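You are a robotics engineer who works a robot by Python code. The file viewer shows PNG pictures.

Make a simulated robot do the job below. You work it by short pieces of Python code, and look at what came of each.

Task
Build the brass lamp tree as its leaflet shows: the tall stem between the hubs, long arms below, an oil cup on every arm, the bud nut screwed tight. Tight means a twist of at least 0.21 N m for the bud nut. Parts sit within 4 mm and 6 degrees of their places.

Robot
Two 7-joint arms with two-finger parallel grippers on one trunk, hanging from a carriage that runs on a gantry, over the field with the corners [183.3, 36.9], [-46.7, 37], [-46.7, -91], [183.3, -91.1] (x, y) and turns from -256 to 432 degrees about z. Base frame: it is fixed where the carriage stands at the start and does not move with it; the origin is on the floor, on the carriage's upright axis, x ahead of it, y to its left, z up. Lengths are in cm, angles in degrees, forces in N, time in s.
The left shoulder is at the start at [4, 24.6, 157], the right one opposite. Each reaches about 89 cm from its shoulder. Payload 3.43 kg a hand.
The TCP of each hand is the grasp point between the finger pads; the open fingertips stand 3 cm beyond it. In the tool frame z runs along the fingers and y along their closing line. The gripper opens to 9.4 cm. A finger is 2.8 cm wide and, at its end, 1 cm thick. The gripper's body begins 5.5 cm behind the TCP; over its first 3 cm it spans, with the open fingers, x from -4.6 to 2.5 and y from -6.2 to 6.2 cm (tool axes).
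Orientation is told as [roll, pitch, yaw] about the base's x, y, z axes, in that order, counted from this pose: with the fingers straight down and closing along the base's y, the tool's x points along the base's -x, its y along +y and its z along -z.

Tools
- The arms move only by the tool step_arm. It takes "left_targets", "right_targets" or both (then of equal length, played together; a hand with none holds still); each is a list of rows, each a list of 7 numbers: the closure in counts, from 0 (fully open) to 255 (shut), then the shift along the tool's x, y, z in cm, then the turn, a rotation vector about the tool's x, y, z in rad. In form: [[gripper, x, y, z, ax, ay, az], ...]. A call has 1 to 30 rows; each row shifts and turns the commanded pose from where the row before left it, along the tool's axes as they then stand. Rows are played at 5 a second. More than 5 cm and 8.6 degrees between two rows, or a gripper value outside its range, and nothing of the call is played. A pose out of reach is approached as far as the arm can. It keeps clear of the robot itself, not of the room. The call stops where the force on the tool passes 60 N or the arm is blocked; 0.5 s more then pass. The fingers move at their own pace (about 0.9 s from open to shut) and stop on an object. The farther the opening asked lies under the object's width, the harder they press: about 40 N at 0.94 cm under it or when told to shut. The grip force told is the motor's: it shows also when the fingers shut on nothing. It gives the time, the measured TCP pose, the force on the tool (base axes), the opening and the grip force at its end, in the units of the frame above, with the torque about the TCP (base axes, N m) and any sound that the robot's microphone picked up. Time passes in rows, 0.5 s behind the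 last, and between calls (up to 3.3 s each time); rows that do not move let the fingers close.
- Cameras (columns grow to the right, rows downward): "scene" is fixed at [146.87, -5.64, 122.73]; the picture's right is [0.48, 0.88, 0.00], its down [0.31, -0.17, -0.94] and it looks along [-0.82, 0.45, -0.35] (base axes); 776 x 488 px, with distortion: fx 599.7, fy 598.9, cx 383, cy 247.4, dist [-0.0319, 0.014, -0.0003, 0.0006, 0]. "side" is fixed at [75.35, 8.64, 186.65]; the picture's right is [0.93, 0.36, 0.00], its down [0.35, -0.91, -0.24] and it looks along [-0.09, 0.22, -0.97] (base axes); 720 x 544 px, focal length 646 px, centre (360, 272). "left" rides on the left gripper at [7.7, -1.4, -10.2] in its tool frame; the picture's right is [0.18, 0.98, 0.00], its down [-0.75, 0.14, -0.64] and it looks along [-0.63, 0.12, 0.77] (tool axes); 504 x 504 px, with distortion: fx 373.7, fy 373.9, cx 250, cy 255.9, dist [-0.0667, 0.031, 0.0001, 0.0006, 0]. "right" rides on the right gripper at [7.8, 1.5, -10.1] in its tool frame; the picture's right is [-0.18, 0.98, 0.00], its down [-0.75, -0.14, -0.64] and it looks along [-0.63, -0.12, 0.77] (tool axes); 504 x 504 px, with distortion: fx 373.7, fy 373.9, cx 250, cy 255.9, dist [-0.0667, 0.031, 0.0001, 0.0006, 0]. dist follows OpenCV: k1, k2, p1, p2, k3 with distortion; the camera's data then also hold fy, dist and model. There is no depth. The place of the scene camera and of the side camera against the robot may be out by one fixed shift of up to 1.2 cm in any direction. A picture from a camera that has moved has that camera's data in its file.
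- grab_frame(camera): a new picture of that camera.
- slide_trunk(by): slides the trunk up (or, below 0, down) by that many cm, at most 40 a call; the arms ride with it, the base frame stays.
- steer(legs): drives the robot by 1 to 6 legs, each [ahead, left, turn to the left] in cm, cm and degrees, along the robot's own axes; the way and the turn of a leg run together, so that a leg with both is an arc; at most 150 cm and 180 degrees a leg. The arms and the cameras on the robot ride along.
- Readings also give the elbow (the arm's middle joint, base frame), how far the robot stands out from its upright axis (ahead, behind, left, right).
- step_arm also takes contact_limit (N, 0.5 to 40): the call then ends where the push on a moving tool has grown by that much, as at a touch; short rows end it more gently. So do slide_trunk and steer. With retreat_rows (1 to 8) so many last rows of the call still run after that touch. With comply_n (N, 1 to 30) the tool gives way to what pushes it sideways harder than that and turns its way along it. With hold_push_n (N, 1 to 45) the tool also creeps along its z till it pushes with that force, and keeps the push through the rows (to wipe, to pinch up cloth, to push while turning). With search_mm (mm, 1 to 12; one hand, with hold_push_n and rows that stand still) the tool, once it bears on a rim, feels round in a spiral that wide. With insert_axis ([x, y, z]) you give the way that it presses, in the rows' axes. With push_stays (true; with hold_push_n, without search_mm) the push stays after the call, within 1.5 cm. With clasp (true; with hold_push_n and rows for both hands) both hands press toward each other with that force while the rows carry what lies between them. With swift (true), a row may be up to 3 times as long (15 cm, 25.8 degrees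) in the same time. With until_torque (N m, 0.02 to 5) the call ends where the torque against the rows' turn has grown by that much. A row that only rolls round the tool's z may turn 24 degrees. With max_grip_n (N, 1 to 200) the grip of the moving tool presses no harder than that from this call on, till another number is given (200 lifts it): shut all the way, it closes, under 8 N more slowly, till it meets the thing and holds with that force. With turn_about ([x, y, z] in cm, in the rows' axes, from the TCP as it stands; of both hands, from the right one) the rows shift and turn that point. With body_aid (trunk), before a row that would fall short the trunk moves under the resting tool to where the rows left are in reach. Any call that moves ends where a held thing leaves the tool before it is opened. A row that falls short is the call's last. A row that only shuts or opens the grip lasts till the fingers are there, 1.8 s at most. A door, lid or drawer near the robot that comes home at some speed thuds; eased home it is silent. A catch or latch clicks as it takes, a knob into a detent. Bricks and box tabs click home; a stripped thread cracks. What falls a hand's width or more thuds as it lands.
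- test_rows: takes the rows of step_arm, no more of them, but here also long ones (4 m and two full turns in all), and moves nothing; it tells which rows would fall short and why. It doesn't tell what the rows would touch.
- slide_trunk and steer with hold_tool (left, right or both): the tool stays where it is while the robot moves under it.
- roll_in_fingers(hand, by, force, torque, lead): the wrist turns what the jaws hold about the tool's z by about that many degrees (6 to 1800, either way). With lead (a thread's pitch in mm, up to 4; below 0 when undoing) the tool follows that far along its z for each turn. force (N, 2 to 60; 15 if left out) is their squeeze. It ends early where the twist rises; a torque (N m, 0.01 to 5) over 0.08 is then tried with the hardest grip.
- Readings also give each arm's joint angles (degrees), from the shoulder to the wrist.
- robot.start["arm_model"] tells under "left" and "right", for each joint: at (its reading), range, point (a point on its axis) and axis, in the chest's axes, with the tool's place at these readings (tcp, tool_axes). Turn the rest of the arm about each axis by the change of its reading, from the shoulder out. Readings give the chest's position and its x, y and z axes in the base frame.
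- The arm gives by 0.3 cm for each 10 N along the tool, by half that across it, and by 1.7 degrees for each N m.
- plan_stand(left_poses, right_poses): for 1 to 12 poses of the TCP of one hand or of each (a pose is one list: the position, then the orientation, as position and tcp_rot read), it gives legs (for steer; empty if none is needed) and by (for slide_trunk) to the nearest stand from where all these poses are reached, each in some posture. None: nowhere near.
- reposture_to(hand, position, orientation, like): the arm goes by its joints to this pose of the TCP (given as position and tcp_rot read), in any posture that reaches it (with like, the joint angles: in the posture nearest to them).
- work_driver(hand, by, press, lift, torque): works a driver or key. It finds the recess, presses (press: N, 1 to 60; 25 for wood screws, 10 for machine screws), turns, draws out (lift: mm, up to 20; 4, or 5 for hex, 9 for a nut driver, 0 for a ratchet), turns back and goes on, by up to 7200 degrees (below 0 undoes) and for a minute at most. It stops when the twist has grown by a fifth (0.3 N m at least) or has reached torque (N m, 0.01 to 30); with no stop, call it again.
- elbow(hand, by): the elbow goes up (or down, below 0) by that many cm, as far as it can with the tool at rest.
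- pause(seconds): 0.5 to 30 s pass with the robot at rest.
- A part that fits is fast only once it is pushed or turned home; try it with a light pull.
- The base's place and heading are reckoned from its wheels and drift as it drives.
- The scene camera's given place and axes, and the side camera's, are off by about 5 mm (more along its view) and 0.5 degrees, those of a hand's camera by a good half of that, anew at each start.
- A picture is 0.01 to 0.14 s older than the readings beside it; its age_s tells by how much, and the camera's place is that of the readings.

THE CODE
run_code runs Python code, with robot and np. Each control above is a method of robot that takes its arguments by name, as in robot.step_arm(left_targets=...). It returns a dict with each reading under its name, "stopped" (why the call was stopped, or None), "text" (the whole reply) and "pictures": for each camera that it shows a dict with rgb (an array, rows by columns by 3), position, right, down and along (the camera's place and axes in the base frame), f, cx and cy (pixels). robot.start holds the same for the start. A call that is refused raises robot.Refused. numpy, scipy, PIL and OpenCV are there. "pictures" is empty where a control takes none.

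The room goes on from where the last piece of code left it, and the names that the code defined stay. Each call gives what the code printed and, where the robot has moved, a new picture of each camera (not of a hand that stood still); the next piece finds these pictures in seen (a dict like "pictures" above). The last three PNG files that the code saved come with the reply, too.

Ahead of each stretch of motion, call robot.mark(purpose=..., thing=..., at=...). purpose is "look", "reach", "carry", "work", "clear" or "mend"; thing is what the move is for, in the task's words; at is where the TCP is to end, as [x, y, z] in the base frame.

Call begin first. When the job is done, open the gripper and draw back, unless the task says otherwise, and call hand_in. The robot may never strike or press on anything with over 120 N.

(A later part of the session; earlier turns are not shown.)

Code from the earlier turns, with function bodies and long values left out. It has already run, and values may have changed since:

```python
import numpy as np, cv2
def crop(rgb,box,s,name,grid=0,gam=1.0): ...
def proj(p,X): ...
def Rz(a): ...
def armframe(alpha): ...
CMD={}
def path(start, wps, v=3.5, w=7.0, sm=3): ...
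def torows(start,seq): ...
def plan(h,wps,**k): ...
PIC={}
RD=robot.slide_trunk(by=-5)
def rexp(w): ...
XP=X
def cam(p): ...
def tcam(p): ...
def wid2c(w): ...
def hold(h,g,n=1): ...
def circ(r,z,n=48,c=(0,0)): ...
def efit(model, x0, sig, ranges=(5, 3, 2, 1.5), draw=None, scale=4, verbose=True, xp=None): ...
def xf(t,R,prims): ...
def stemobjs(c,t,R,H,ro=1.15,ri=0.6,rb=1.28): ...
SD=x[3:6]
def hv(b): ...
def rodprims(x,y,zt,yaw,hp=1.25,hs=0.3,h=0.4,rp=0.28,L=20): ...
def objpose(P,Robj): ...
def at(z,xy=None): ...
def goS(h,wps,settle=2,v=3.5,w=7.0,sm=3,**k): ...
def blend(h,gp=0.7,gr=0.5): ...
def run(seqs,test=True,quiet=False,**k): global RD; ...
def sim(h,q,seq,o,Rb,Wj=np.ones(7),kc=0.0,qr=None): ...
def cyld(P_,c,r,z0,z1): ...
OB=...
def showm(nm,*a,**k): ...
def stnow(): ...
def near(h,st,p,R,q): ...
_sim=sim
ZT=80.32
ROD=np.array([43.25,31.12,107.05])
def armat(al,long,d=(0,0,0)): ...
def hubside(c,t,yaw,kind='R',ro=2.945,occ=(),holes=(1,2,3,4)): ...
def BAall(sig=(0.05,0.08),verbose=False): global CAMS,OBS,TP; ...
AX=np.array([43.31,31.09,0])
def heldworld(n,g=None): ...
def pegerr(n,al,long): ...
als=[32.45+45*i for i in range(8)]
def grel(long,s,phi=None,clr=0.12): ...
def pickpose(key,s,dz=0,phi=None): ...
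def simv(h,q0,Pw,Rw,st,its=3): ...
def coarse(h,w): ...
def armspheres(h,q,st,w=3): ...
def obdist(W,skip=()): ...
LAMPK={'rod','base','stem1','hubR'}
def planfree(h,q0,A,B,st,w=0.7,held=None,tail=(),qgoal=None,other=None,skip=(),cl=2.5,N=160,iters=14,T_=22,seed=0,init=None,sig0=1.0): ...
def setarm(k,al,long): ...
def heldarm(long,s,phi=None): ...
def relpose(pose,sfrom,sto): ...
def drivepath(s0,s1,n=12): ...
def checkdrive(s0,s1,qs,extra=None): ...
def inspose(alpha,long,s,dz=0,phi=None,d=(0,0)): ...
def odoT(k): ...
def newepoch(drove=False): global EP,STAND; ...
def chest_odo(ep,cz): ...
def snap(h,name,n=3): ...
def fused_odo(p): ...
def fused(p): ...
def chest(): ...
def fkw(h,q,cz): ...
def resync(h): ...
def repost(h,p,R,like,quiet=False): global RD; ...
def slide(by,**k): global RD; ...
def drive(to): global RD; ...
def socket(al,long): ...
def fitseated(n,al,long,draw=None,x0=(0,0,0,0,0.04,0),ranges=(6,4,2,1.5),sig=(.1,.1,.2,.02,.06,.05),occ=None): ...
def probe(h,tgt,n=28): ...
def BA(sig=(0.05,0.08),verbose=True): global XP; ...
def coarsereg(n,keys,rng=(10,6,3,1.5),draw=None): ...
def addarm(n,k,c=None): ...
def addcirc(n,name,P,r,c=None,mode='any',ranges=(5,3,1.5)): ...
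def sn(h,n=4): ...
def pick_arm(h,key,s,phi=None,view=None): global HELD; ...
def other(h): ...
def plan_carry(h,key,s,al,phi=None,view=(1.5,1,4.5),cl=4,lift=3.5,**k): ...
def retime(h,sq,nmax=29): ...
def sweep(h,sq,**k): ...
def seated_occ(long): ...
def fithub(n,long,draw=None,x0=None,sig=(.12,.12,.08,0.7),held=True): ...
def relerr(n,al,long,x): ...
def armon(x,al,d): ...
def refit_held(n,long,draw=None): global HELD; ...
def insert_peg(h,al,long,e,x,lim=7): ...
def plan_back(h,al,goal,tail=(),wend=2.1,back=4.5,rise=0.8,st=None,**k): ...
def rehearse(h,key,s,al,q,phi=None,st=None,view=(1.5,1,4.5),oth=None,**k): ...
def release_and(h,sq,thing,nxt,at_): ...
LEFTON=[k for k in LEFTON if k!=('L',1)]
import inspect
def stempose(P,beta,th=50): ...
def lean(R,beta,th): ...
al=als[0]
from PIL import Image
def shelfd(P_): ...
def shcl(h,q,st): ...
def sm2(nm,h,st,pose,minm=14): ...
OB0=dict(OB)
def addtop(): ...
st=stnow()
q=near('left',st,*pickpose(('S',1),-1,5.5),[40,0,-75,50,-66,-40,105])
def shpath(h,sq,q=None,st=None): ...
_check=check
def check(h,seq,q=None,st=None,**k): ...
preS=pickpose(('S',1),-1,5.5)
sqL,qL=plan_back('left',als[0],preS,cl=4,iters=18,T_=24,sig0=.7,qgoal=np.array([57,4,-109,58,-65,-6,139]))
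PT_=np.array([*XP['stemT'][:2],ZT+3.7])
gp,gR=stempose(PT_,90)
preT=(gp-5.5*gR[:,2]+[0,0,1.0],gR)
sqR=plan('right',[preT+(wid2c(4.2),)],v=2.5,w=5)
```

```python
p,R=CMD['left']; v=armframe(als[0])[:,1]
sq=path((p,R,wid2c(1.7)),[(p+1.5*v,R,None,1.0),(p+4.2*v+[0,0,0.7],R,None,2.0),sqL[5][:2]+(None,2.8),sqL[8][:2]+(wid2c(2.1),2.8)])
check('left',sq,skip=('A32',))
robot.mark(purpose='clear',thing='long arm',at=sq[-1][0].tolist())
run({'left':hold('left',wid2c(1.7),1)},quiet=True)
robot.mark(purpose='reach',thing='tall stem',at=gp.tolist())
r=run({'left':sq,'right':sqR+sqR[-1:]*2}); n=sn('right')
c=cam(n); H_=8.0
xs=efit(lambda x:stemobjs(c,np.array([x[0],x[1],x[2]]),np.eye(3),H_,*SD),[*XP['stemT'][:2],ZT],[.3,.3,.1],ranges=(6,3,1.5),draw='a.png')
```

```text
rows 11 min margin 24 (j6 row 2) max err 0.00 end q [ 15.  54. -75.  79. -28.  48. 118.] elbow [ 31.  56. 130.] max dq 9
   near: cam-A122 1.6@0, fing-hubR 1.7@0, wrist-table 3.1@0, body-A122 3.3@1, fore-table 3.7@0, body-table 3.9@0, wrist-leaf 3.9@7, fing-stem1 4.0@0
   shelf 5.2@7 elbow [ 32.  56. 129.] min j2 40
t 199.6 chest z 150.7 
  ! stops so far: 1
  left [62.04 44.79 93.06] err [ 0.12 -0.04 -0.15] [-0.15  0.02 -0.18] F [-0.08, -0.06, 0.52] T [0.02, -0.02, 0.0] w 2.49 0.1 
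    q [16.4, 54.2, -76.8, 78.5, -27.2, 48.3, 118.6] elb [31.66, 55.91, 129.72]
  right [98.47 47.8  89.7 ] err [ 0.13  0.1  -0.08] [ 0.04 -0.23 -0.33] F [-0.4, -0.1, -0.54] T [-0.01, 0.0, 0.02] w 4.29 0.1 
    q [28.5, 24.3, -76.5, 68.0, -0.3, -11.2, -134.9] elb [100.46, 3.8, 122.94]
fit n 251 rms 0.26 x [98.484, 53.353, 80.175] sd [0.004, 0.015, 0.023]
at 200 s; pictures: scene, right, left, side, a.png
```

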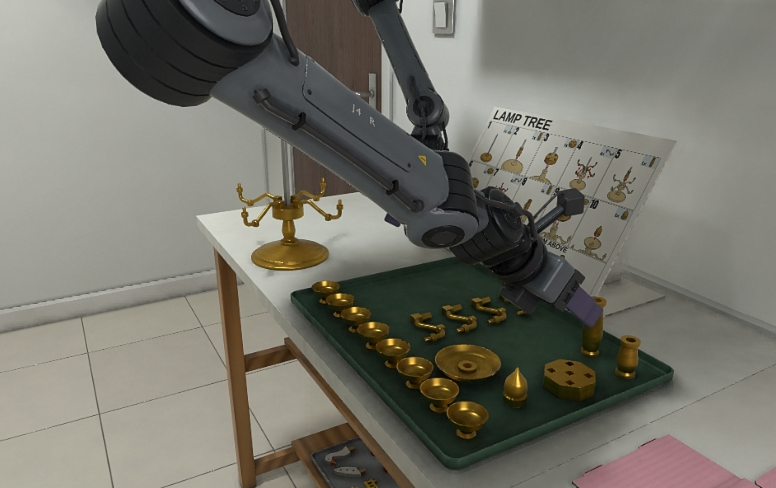

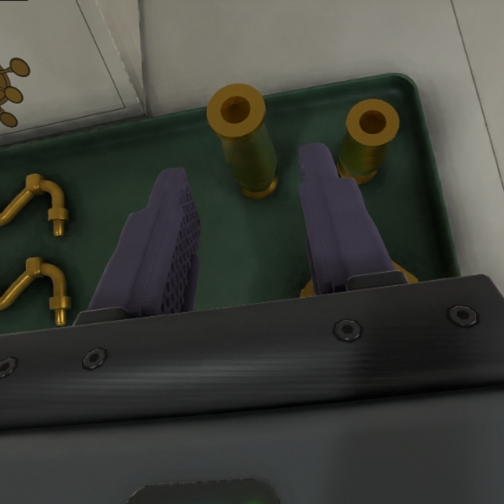

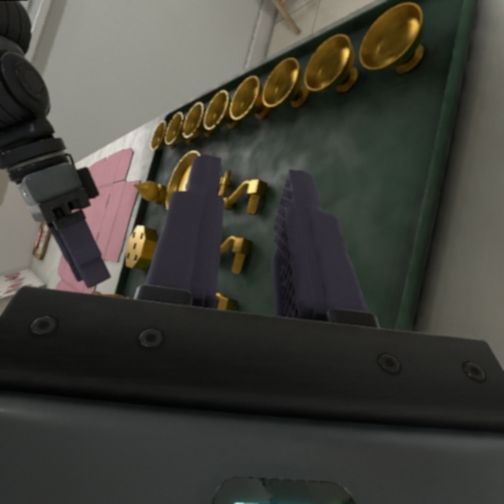

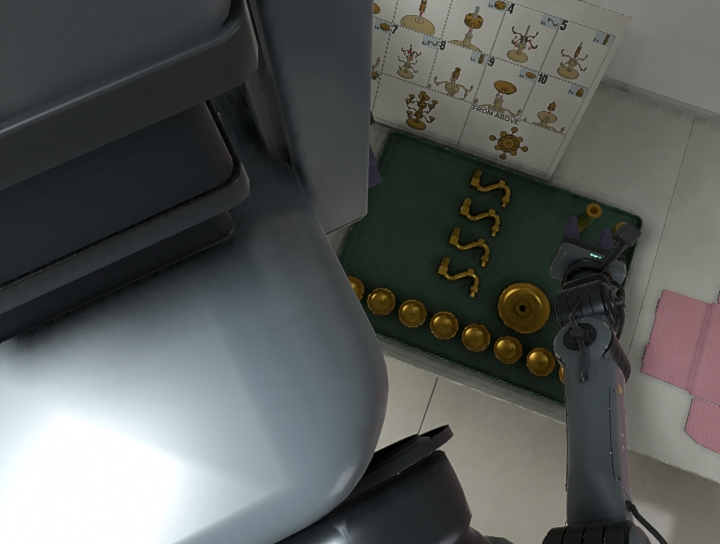

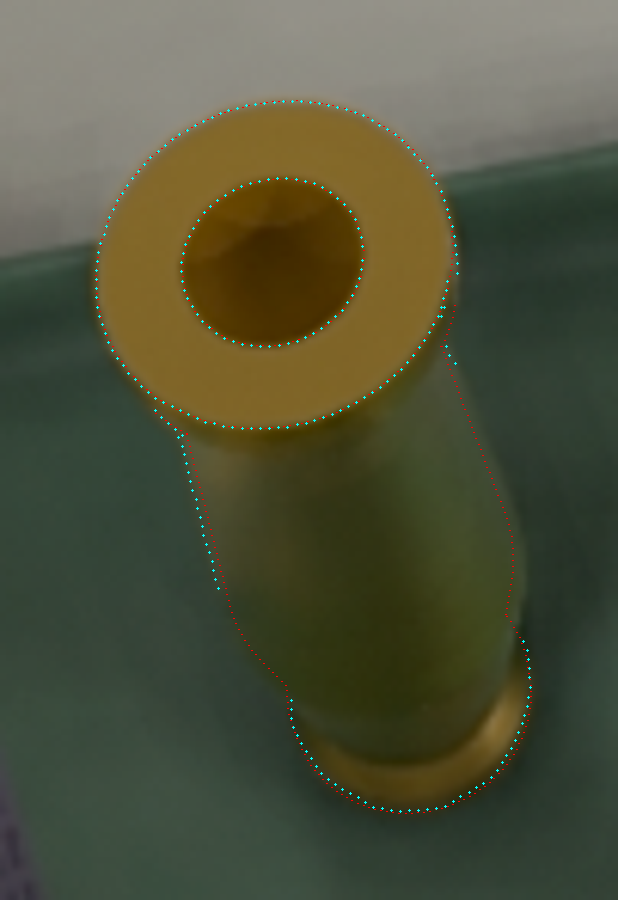

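```python
resync('right'); PT_=np.array([xs[0],xs[1]-0.03,80.25+3.7]); gp,gR=stempose(PT_,90)
r=goS('right',[(gp-2.0*gR[:,2]+[0,0,0.2],gR,wid2c(4.0),1.5),(gp,gR,wid2c(3.6),0.8)],sm=2,settle=2,contact_limit=5); n1=sn('right')
c=cam(n1); xs1=efit(lambda x:stemobjs(c,np.array([x[0],x[1],x[2]]),np.eye(3),H_,*SD),xs,[.2,.2,.1],ranges=(6,3,1.5),draw='a.png')
t,R=fused(PIC[n1]); print('axis in tool',R.T@(xs1+[0,0,3.7]-t))
```

```text
t 202.6 chest z 150.7 
  ! stops so far: 1
  right [98.44 51.79 85.23] err [-0.04 -0.08  0.06] [-0.05  0.08  0.26] F [0.0, 0.41, -0.09] T [-0.02, 0.0, 0.02] w 3.79 0.2 
    q [31.4, 10.5, -77.5, 43.5, -0.5, -0.4, -135.3] elb [96.54, 10.69, 122.11]
fit n 340 rms 0.29 x [98.415, 53.31, 80.245] sd [0.002, 0.005, 0.01]
axis in tool [-0.   -0.02  1.99]
at 203 s; pictures: scene, right, side, a.png
```

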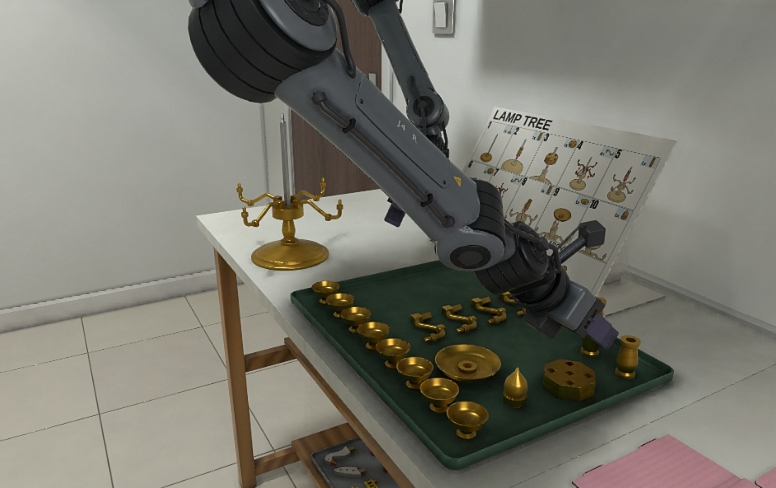

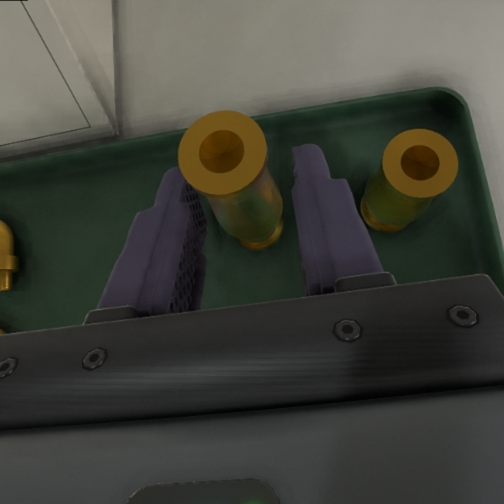

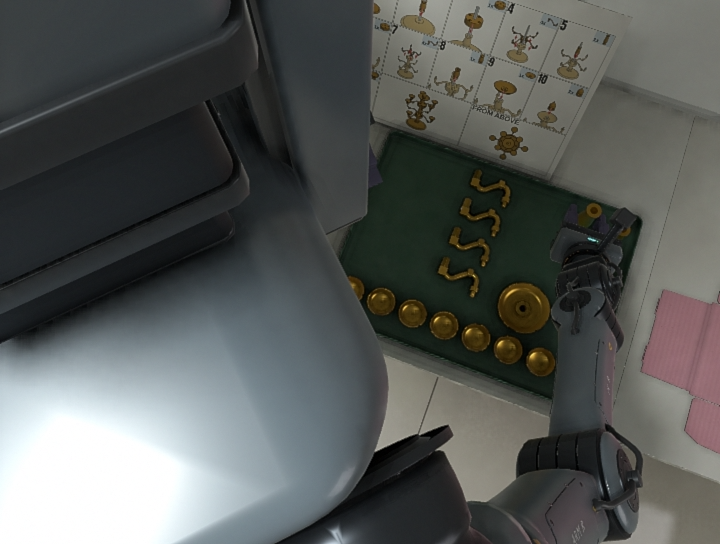

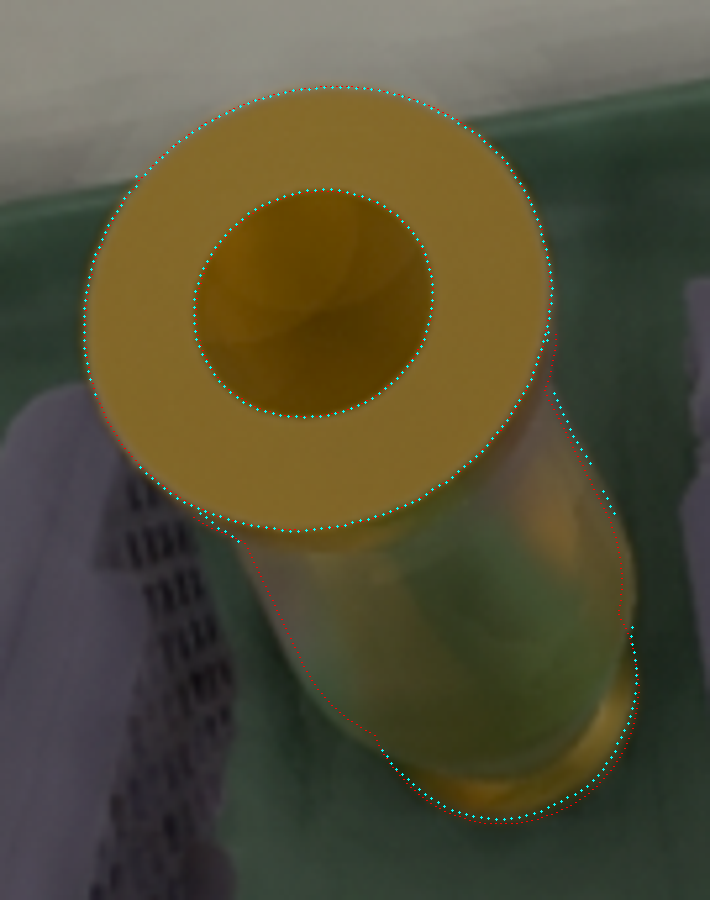

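```python
t,R=fused(PIC[n1]); g0=(R.T@(xs1-t),R.T.copy())
r=run({'right':hold('right',255,1)}); n2=sn('right')
def fitstem(n,g,H,sig=(.1,.1,.1,.02,.02),draw=None):
    c=tcam(n); gp=np.array([0,0,0.45*H])
    def pose(x): Rr=g[1]@rexp([x[3],x[4],0]); return g[0]+g[1]@(gp+x[:3])-Rr@gp,Rr
    return pose(efit(lambda x:stemobjs(c,*pose(x),H,*SD),np.zeros(5),sig,ranges=(5,3,1.5),draw=draw))
g1=fitstem(n1,g0,8.0); g2=fitstem(n2,g1,8.0,draw='a.png')
for g in(g0,g1,g2): print(g[0],g[1][:,2])
```

```text
t 203.4 chest z 150.7 
  ! stops so far: 1
  right [98.49 51.99 85.31] err [0.03 0.18 0.09] [-0.    0.06  0.22] F [0.08, 0.03, 0.32] T [0.03, -0.03, 0.01] w 2.61 40.0 
    q [31.6, 10.3, -77.5, 43.2, -0.6, -0.2, -135.3] elb [96.4, 10.82, 122.41]
fit n 341 rms 0.24 x [-0.006, 0.033, -0.006, 0.007, 0.001] sd [0.004, 0.005, 0.01, 0.001, 0.001]
fit n 294 rms 0.20 x [0.031, -0.115, -0.002, -0.001, -0.0] sd [0.007, 0.006, 0.01, 0.001, 0.001]
[-2.83 -0.01  4.37] [ 0.77 -0.   -0.64]
[-2.8  -0.02  4.42] [ 0.76 -0.   -0.65]
[-2.88  0.01  4.33] [ 0.76 -0.   -0.65]
at 203 s; pictures: scene, right, side, a.png
```

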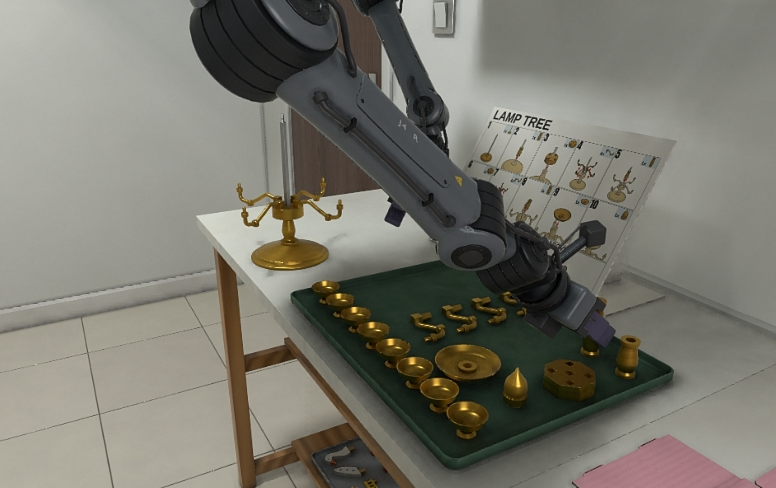

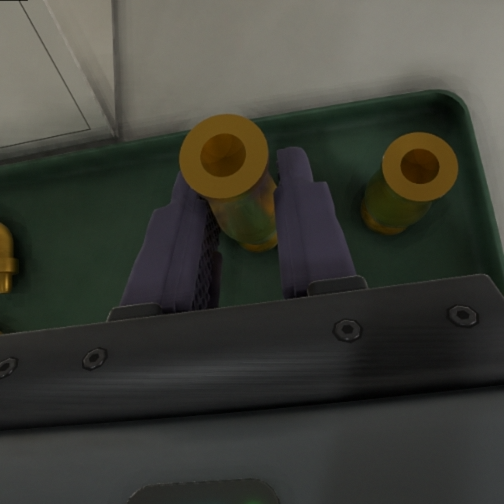

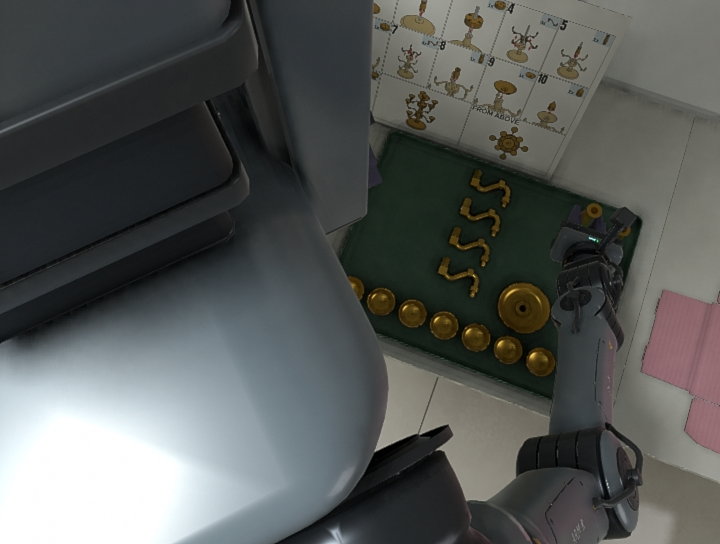

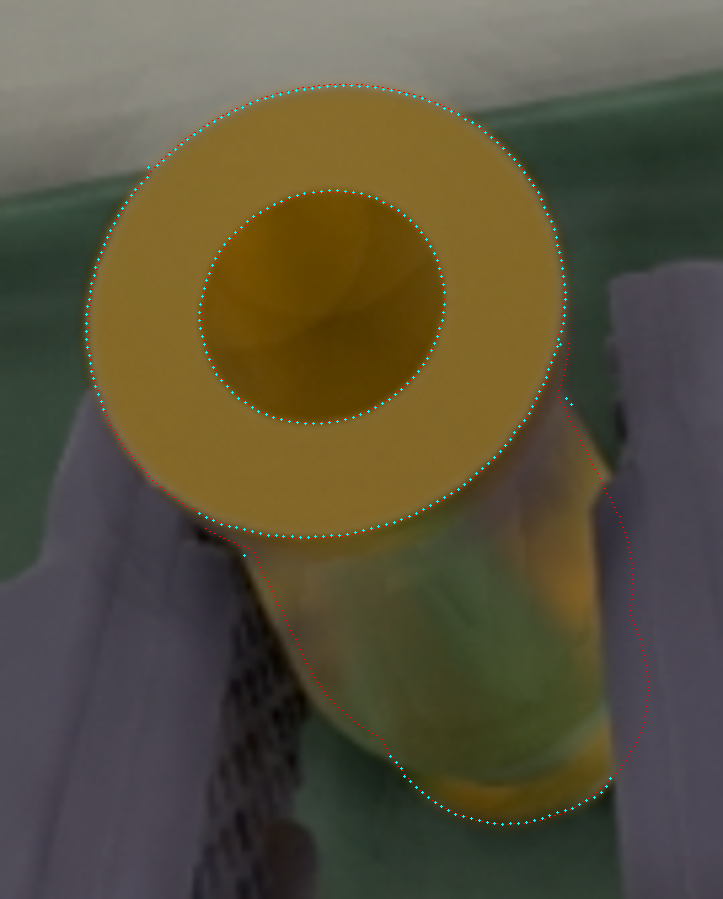

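```python
HELD=g2; h='right'; resync(h)
def heldpts(pts): return np.array([[*(HELD[0]+HELD[1]@np.array(a[:3],float)),a[3]] for a in pts])
hd=heldpts([(0,0,z,1.35) for z in np.linspace(0.8,7.2,12)])
OB.pop('stemT',None)
SQ=[]
for be in (160,167):
    Ro_=Rz(be-90); p,R=CMD[h]; up=(p+[0,0,3.5],R); o,Rb=chest(); q=sim(h,RD[h+'_joint angles'],path((p,R,255),[up]),o,Rb)[-1][0]
    vw=objpose(at(109.0)-8.5*hv(be),Ro_); tail=[objpose(at(z),Ro_) for z in(108.5,103,97,90.1)]
    w_=planfree(h,q,up,vw,stnow(),w=2.6,held=hd,tail=tail,other=other(h),cl=5,iters=14,T_=20,sig0=.6)
    sq=plan(h,[(p+[0,0,1],R,255,1.0),up+(255,2.2)]+w_); sq+=sq[-1:]*2; SQ.append((be,sq))
    q=check(h,sq,held=hd,w=2.6); check(h,path(sq[-1],tail,v=1.5),q,held=hd,w=2.6)
    print(robot.test_rows(right_targets=torows(CMD[h],(sq+path(sq[-1],tail,v=3))[::2][:30]))['text'])
```

```text
plan cost 43.3 clear 0.2 margin 18 [[92, 51, 92], [84, 47, 99], [76, 42, 105], [68, 37, 108], [56, 30, 113]]
 rows 23 min margin 18 (j4 row 21) max err 0.00 end q [  39.   13. -100.  126.  -40.  -38. -128.] elbow [ 99.  12. 124.] max dq 7
   near: held-tray -0.2@0, held-table 0.1@0, fing-stem2 2.2@0, fing-tray 2.4@0, fing-table 2.7@0, held-stem2 3.1@0, box-hubO 3.8@0, fing-hubO 3.9@0
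   shelf 27.6@9 elbow [105.   3. 127.] min j2 11
 rows 20 min margin 19 (j4 row 0) max err 0.00 end q [  28.   -1. -114.   85.  -15.  -21. -153.] elbow [ 89.  13. 120.] max dq 3
   near: held-rod -1.9@8, held-hubR -0.6@19, held-A122 0.2@19, held-A212 0.2@19, held-A32 0.3@19, held-A302 0.3@19, fing-rod 0.7@9, fing-A32 1.2@19, fing-A212 1.2@19
   shelf 29.2@5 elbow [ 93.  16. 123.] min j2 -1
every row is in reach
 plan cost 40.8 clear 0.4 margin 19 [[92, 51, 92], [83, 49, 99], [75, 45, 106], [66, 39, 110], [56, 31, 113]]
 rows 23 min margin 22 (j4 row 20) max err 0.00 end q [  44.   10.  -99.  122.  -45.  -29. -128.] elbow [100.  15. 126.] max dq 6
   near: held-tray -0.2@0, held-table 0.1@0, fing-stem2 2.2@0, fing-tray 2.4@0, fing-table 2.7@0, held-stem2 3.1@0, box-hubO 3.8@0, fing-hubO 3.9@0
   shelf 24.8@10 elbow [106.   6. 127.] min j2 10
 rows 20 min margin 19 (j7 row 19) max err 0.00 end q [  30.   -3. -113.   83.  -22.  -17. -153.] elbow [ 89.  14. 121.] max dq 3
   near: held-rod -1.9@8, held-hubR -0.6@19, held-A122 0.2@19, held-A212 0.2@19, held-A32 0.3@19, held-A302 0.3@19, fing-rod 0.7@9, fing-A32 1.3@19, fing-A302 1.3@19
   shelf 26.8@5 elbow [ 93.  18. 125.] min j2 -3
every row is in reach
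at 203 s; pictures: scene, side
```

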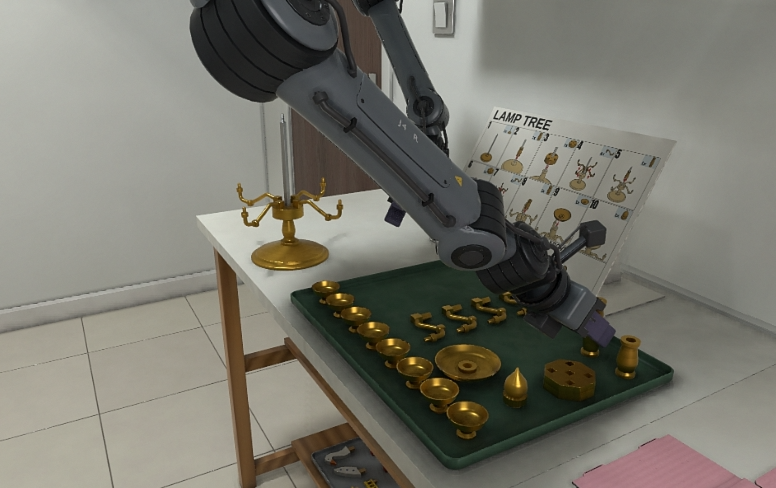

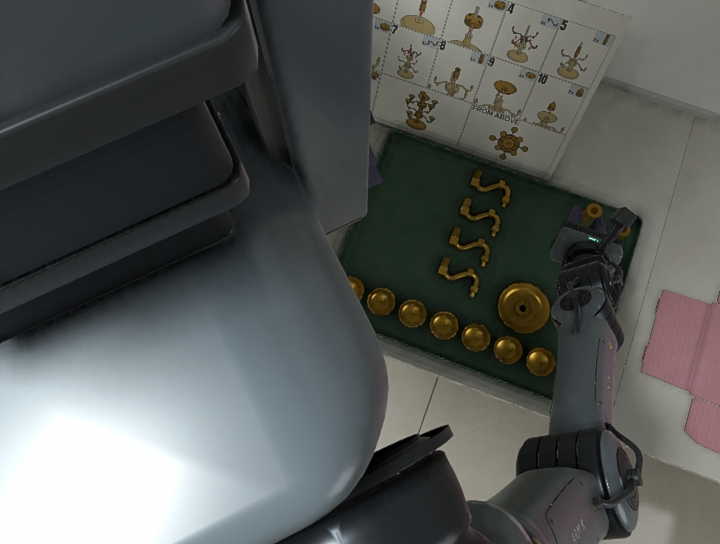

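```python
st=stnow(); oth=other('right'); o,Rb=chest()
for be,sq in SQ:
    Ro_=Rz(be-90); tl=path(sq[-1],[objpose(at(z),Ro_) for z in(108.5,103)],v=3)
    out=[]
    for q,_,pw in sim('right',RD['right_joint angles'],sq+tl,o,Rb):
        S=armspheres('right',q,st,2.6); dt=cyld(S[:,:3],st[:2],12,st[3]-18,200)-S[:,3]; dt[-9:-6]=99
        do=(np.linalg.norm(S[:,None,:3]-oth[None,:,:3],axis=2)-S[:,None,3]-oth[None,:,3]).min()
        out.append((round(dt.min(),1),int(dt.argmin())-len(S),round(do,1)))
    print(be,[tuple(map(float,a)) for a in out[8:]])
    print(robot.test_rows(right_targets=torows(CMD['right'],(sq[:-2]+tl)[:30]))['text'])
```

```text
160 [(24.6, -3.0, 13.2), (23.7, -3.0, 11.5), (22.5, -10.0, 10.3), (20.3, -10.0, 9.7), (18.1, -10.0, 9.8), (15.7, -10.0, 9.8), (13.0, -10.0, 10.5), (10.1, -10.0, 12.0), (7.2, -10.0, 13.0), (4.3, -10.0, 13.6), (1.9, -10.0, 14.8), (0.7, -10.0, 15.9), (0.2, -10.0, 16.5), (0.2, -10.0, 16.5), (0.2, -10.0, 16.5), (0.2, -10.0, 16.1), (0.3, -10.0, 14.9), (0.4, -1.0, 13.3), (1.2, -1.0, 13.0), (3.0, -1.0, 13.7), (4.7, -1.0, 12.9), (5.5, -1.0, 12.5)]
every row is in reach
167 [(24.6, -3.0, 13.4), (23.7, -3.0, 11.7), (22.6, -3.0, 10.5), (20.5, -10.0, 9.9), (18.2, -10.0, 9.9), (15.7, -10.0, 10.3), (13.2, -10.0, 10.2), (10.6, -10.0, 11.0), (7.9, -10.0, 11.9), (5.1, -10.0, 12.5), (2.6, -10.0, 13.8), (1.0, -10.0, 15.0), (0.4, -10.0, 15.7), (0.4, -10.0, 15.7), (0.4, -10.0, 15.7), (0.4, -10.0, 15.4), (0.5, -10.0, 14.4), (0.7, -10.0, 12.9), (1.6, -1.0, 12.7), (3.1, -1.0, 13.7), (4.6, -1.0, 12.9), (5.4, -1.0, 12.5)]
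every row is in reach
at 203 s; pictures: scene, side
```

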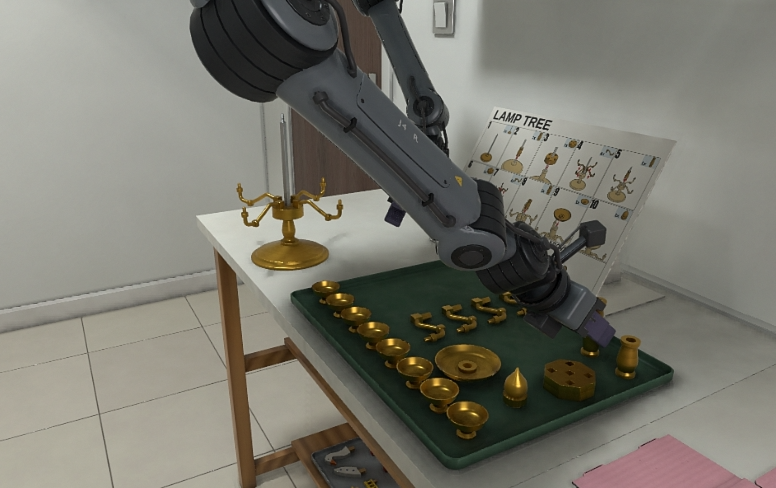

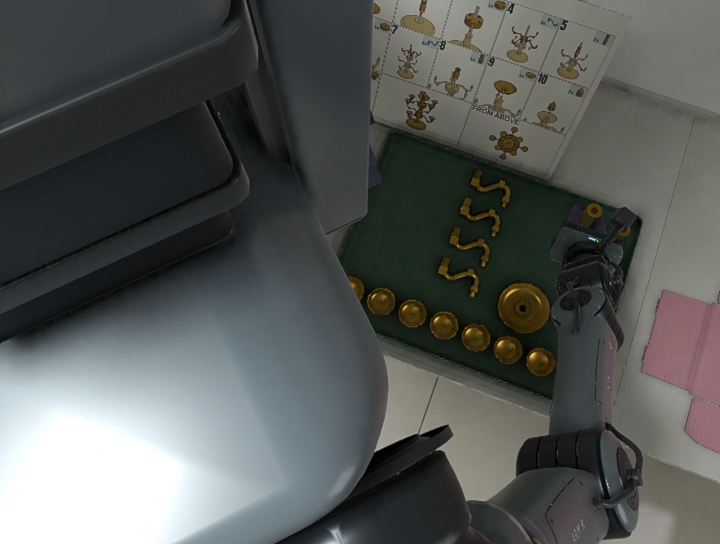

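```python
be,sq=SQ[1]; Ro_=Rz(be-90)
base=sq[:-2][::2]+[sq[-1]]
for dz in(3,6,9,12):
    print(dz,robot.test_rows(right_targets=torows(CMD['right'],base+[(sq[-1][0]+[0,0,dz],sq[-1][1],255)]))['text'][:260])
```

```text
3 every row is in reach
6 right hand would fall short: row 13 (row 13: the arm would meet the robot's body; short by 0.5 cm and 0.0 degrees; the last pose is in reach with the trunk moved by 5.0 cm; with body_aid the robot looks for a place from which the rows are in reach)
9 right hand would fall short: row 13 (row 13: the arm would meet the robot's body; short by 3.6 cm and 0.0 degrees; the last pose is in reach with the trunk moved by 5.0 cm; with body_aid the robot looks for a place from which the rows are in reach)
12 right hand would fall short: row 13 (row 13: the arm would meet the robot's body; short by 6.6 cm and 0.0 degrees; the last pose is in reach with the trunk moved by 10.0 cm; with body_aid the robot looks for a place from which the rows are in reach)
at 203 s; pictures: scene, side
```

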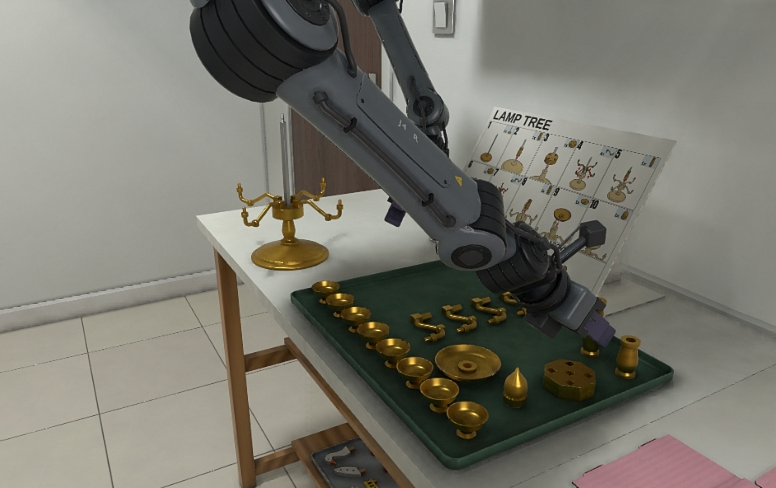

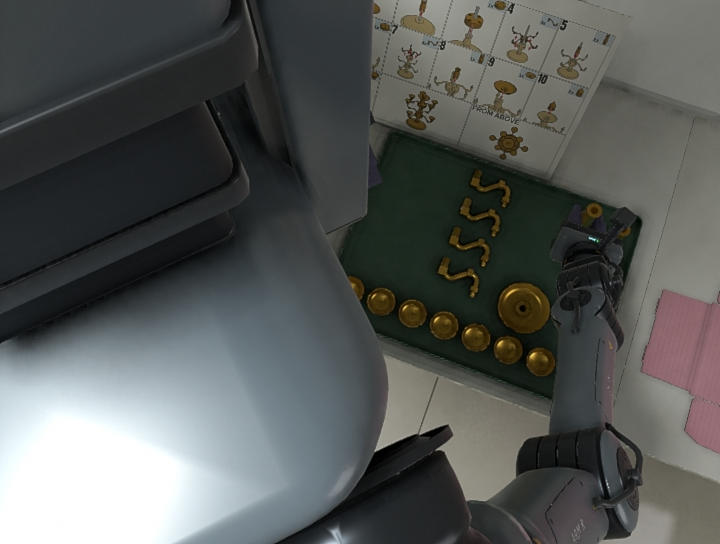

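```python
robot.mark(purpose='carry',thing='tall stem',at=objpose(at(90.15),Ro_)[0].tolist())
r=run({'right':sq}); n=sn('right')
g3=fitstem(n,HELD,8.0); print(g3[0],g3[1][:,2]); c=cam(n)
print(proj(c,ROD)); Image.fromarray(crop(n,*proj(c,ROD),60,6) if False else PIC[n]['rgb']).save('c.png') if False else None
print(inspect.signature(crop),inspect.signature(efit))
```

```text
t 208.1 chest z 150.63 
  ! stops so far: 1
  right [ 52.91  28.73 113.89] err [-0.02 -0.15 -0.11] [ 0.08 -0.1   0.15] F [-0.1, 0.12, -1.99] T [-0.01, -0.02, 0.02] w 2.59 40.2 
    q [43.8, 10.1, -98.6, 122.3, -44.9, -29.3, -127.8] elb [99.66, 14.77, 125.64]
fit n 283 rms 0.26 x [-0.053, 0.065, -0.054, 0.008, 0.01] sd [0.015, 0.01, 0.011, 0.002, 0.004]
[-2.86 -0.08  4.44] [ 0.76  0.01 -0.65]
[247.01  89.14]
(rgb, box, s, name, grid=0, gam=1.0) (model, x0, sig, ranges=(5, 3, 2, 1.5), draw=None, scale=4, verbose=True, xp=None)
at 208 s; pictures: scene, right, side
```

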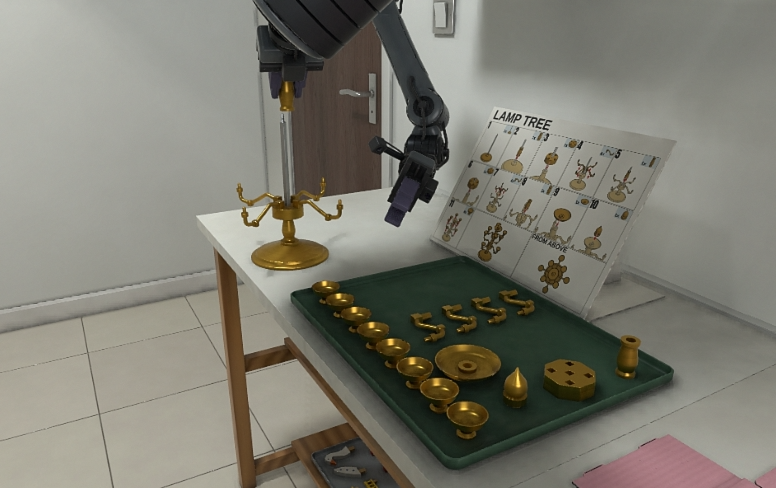

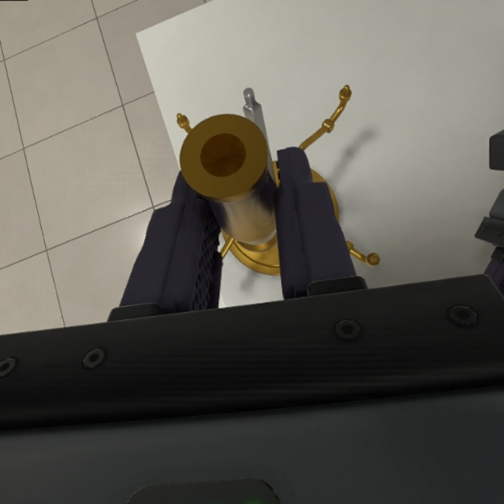

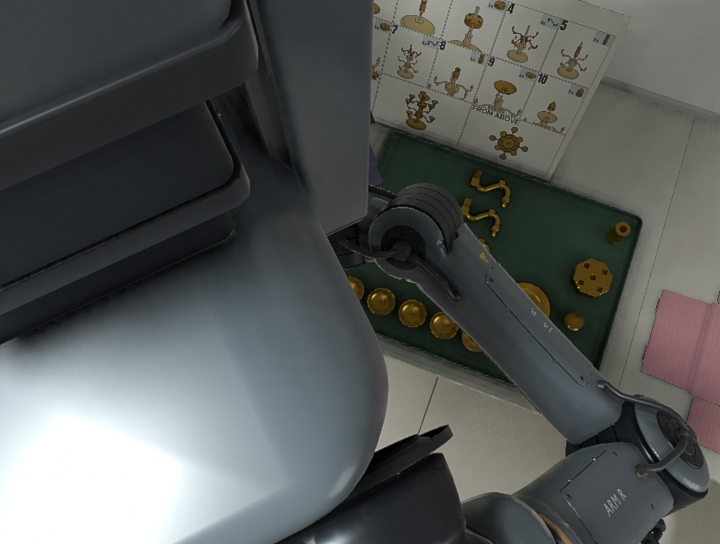

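```python
def stemocc(n,H):
    t,R=heldworld(n); return xf(t,R,[np.vstack([circ(1.35,0),circ(1.35,H)])])
def fitrod(n,occ=(),draw=None,sz=0.04):
    c=cam(n); return efit(lambda x:[(c,rodprims(x[0],x[1],x[2],32.45,hp=1.28,rp=0.29,L=5),'any',occ)],ROD,[.3,.3,sz],ranges=(4,2,1.5),draw=draw,scale=8)
xr=fitrod(n,stemocc(n,8),'a.png')
```

```text
fit n 46 rms 0.16 x [43.371, 31.113, 107.047] sd [0.03, 0.008, 0.04]
at 208 s; pictures: a.png
```

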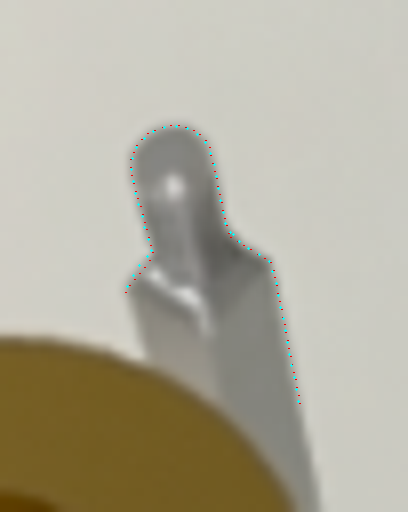

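```python
resync('right'); RX=np.array([xr[0]-0.02,xr[1]])
r=goS('right',[objpose(at(108.6,RX)-2.0*hv(be),Ro_)+(255,2.5),objpose(at(107.9,RX),Ro_)+(255,1.0)],sm=2,settle=2)
n=sn('right'); t,R=heldworld(n); print('stem bottom',t,'axis',R[:,2])
blend('right',1,0.5)
r=goS('right',[objpose(at(107.4,RX),Ro_)+(255,0.3),objpose(at(104.5,RX),Ro_)+(255,0.4)],sm=1,settle=1,contact_limit=4)
n=sn('right'); t,R=heldworld(n); print('stem bottom',t,'axis',R[:,2])
```

```text
t 209.9 chest z 150.63 
  ! stops so far: 1
  right [ 44.66  30.77 112.97] err [-0.09 -0.02  0.07] [-0.01  0.01 -0.34] F [-0.33, 0.62, -2.21] T [-0.02, -0.05, 0.01] w 2.59 40.5 
    q [39.4, -3.5, -101.7, 110.7, -42.2, -33.6, -128.1] elb [91.84, 18.22, 124.32]
stem bottom [ 43.26  31.1  107.97] axis [0. 0. 1.]
t 212.3 chest z 150.63 
  ! stops so far: 1
  right [ 44.86  30.89 109.34] err [ 0.11  0.1  -0.16] [ 0.   -0.14  0.05] F [0.2, 0.8, -1.5] T [0.0, 0.03, -0.01] w 2.59 40.4 
    q [38.1, -2.2, -104.6, 106.2, -37.0, -30.8, -134.6] elb [92.05, 17.1, 123.66]
stem bottom [ 43.47  31.22 104.33] axis [-0. -0.  1.]
at 212 s; pictures: scene, right, side
```

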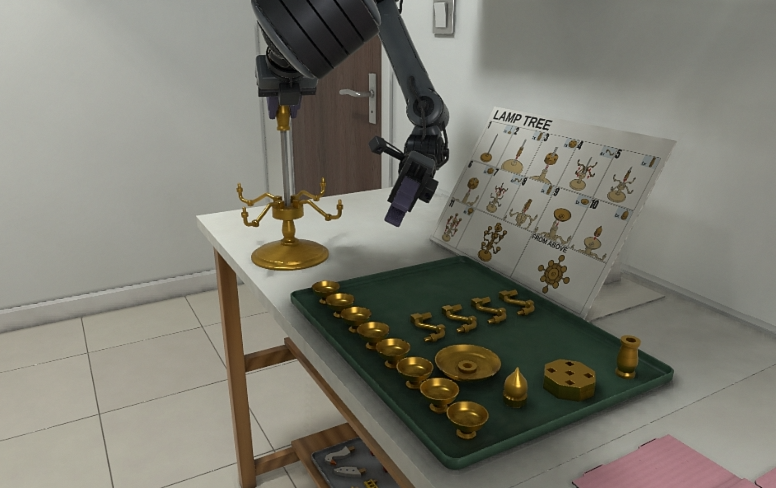

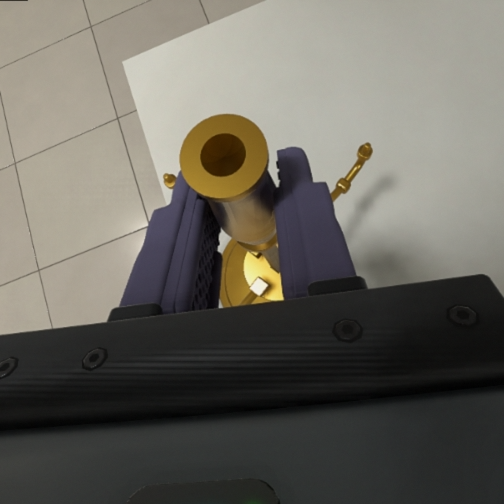

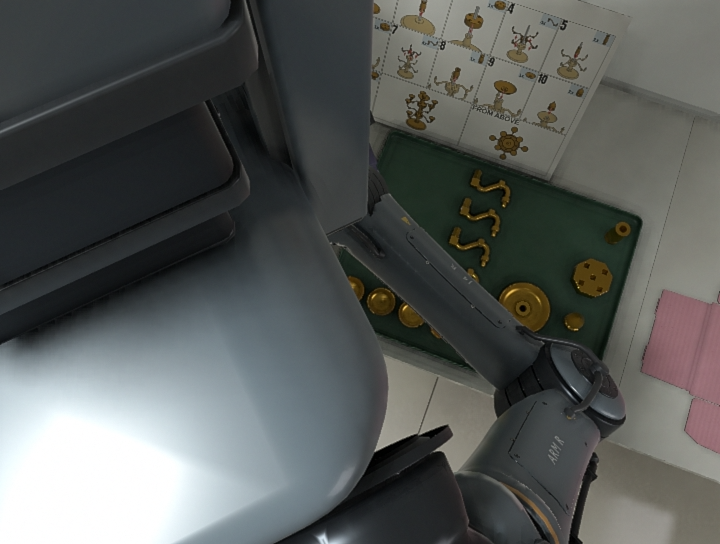

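```python
RX2=np.array([43.42,31.16])
r=goS('right',[objpose(at(90.7,RX2),Ro_)+(255,0.6)],sm=1,settle=0,contact_limit=7)
if not r['stopped']:
    r=goS('right',[objpose(at(89.6,RX2),Ro_)+(255,0.18)],sm=1,settle=2,contact_limit=5)
n=sn('right'); t,R=heldworld(n); print('stem bottom',t,'axis',R[:,2])
```

```text
t 218.2 chest z 150.81 
  ! stops so far: 1
  right [44.76 30.86 95.81] err [-0.05  0.02  0.11] [-0.    0.02  0.19] F [2.6, -0.7, -1.4] T [-0.02, 0.06, -0.02] w 2.59 40.2 
    q [30.8, -2.8, -113.0, 83.7, -22.2, -17.1, -152.2] elb [89.35, 14.43, 121.39]
t 219.2 chest z 150.81 
  ! stops so far: 1 
  ! stopped in row 2 (right hand): the force on the tool changed by as much as was asked; the commanded pose now lies on the row's line, as far along as the tool got
  right [44.78 30.88 95.8 ] err [0. 0. 0.] [0. 0. 0.] F [3.2, -0.4, -0.4] T [0.02, 0.08, 0.01] w 2.59 40.2 
    q [30.8, -2.8, -113.0, 83.7, -22.1, -17.2, -152.2] elb [89.35, 14.43, 121.39]
stem bottom [43.38 31.2  90.8 ] axis [-0. -0.  1.]
at 219 s; pictures: scene, right, side
```

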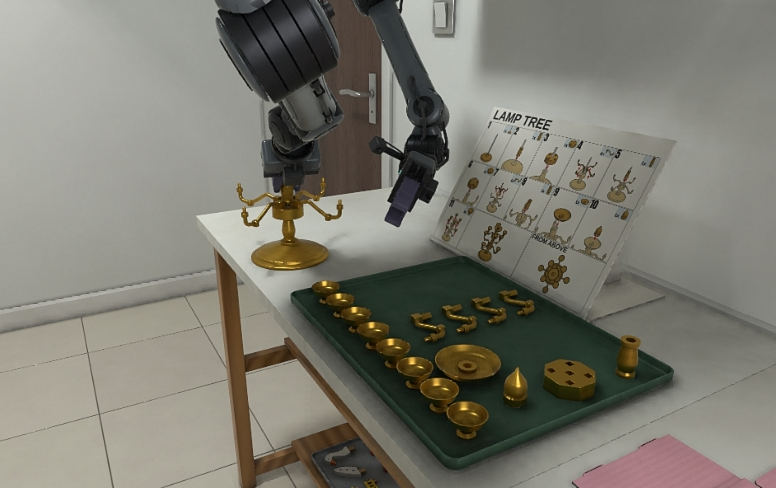

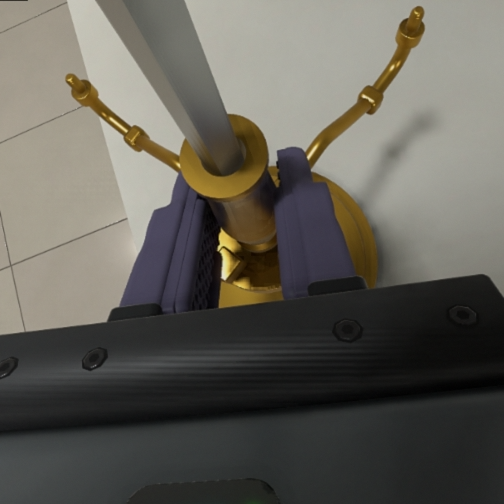

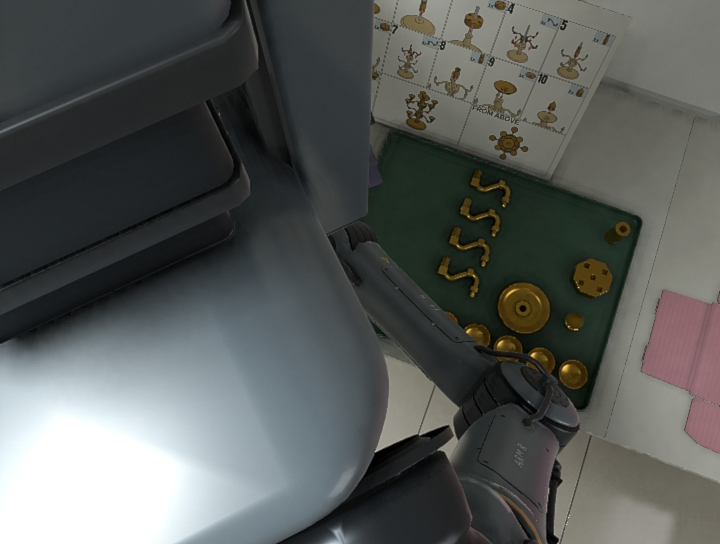

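```python
p,R=CMD['right']
r=goS('right',[(p+[0.07,0,-0.2],R,255,0.15),(p+[0.07,0,-1.05],R,255,0.18)],sm=1,settle=2,contact_limit=7)
n=sn('right'); t,R=heldworld(n); print('stem bottom',t,'axis',R[:,2])
```

```text
t 221.3 chest z 150.8 
  ! stops so far: 1 
  ! stopped in row 8 (right hand): the force on the tool changed by as much as was asked; the commanded pose now lies on the row's line, as far along as the tool got
  right [44.78 30.88 95.16] err [0. 0. 0.] [0. 0. 0.] F [2.5, -0.8, -2.5] T [0.02, 0.04, -0.01] w 2.59 40.2 
    q [30.5, -3.0, -113.4, 82.3, -21.5, -16.0, -152.9] elb [89.2, 14.59, 121.21]
stem bottom [43.36 31.21 90.17] axis [ 0. -0.  1.]
at 221 s; pictures: scene, right, side
```

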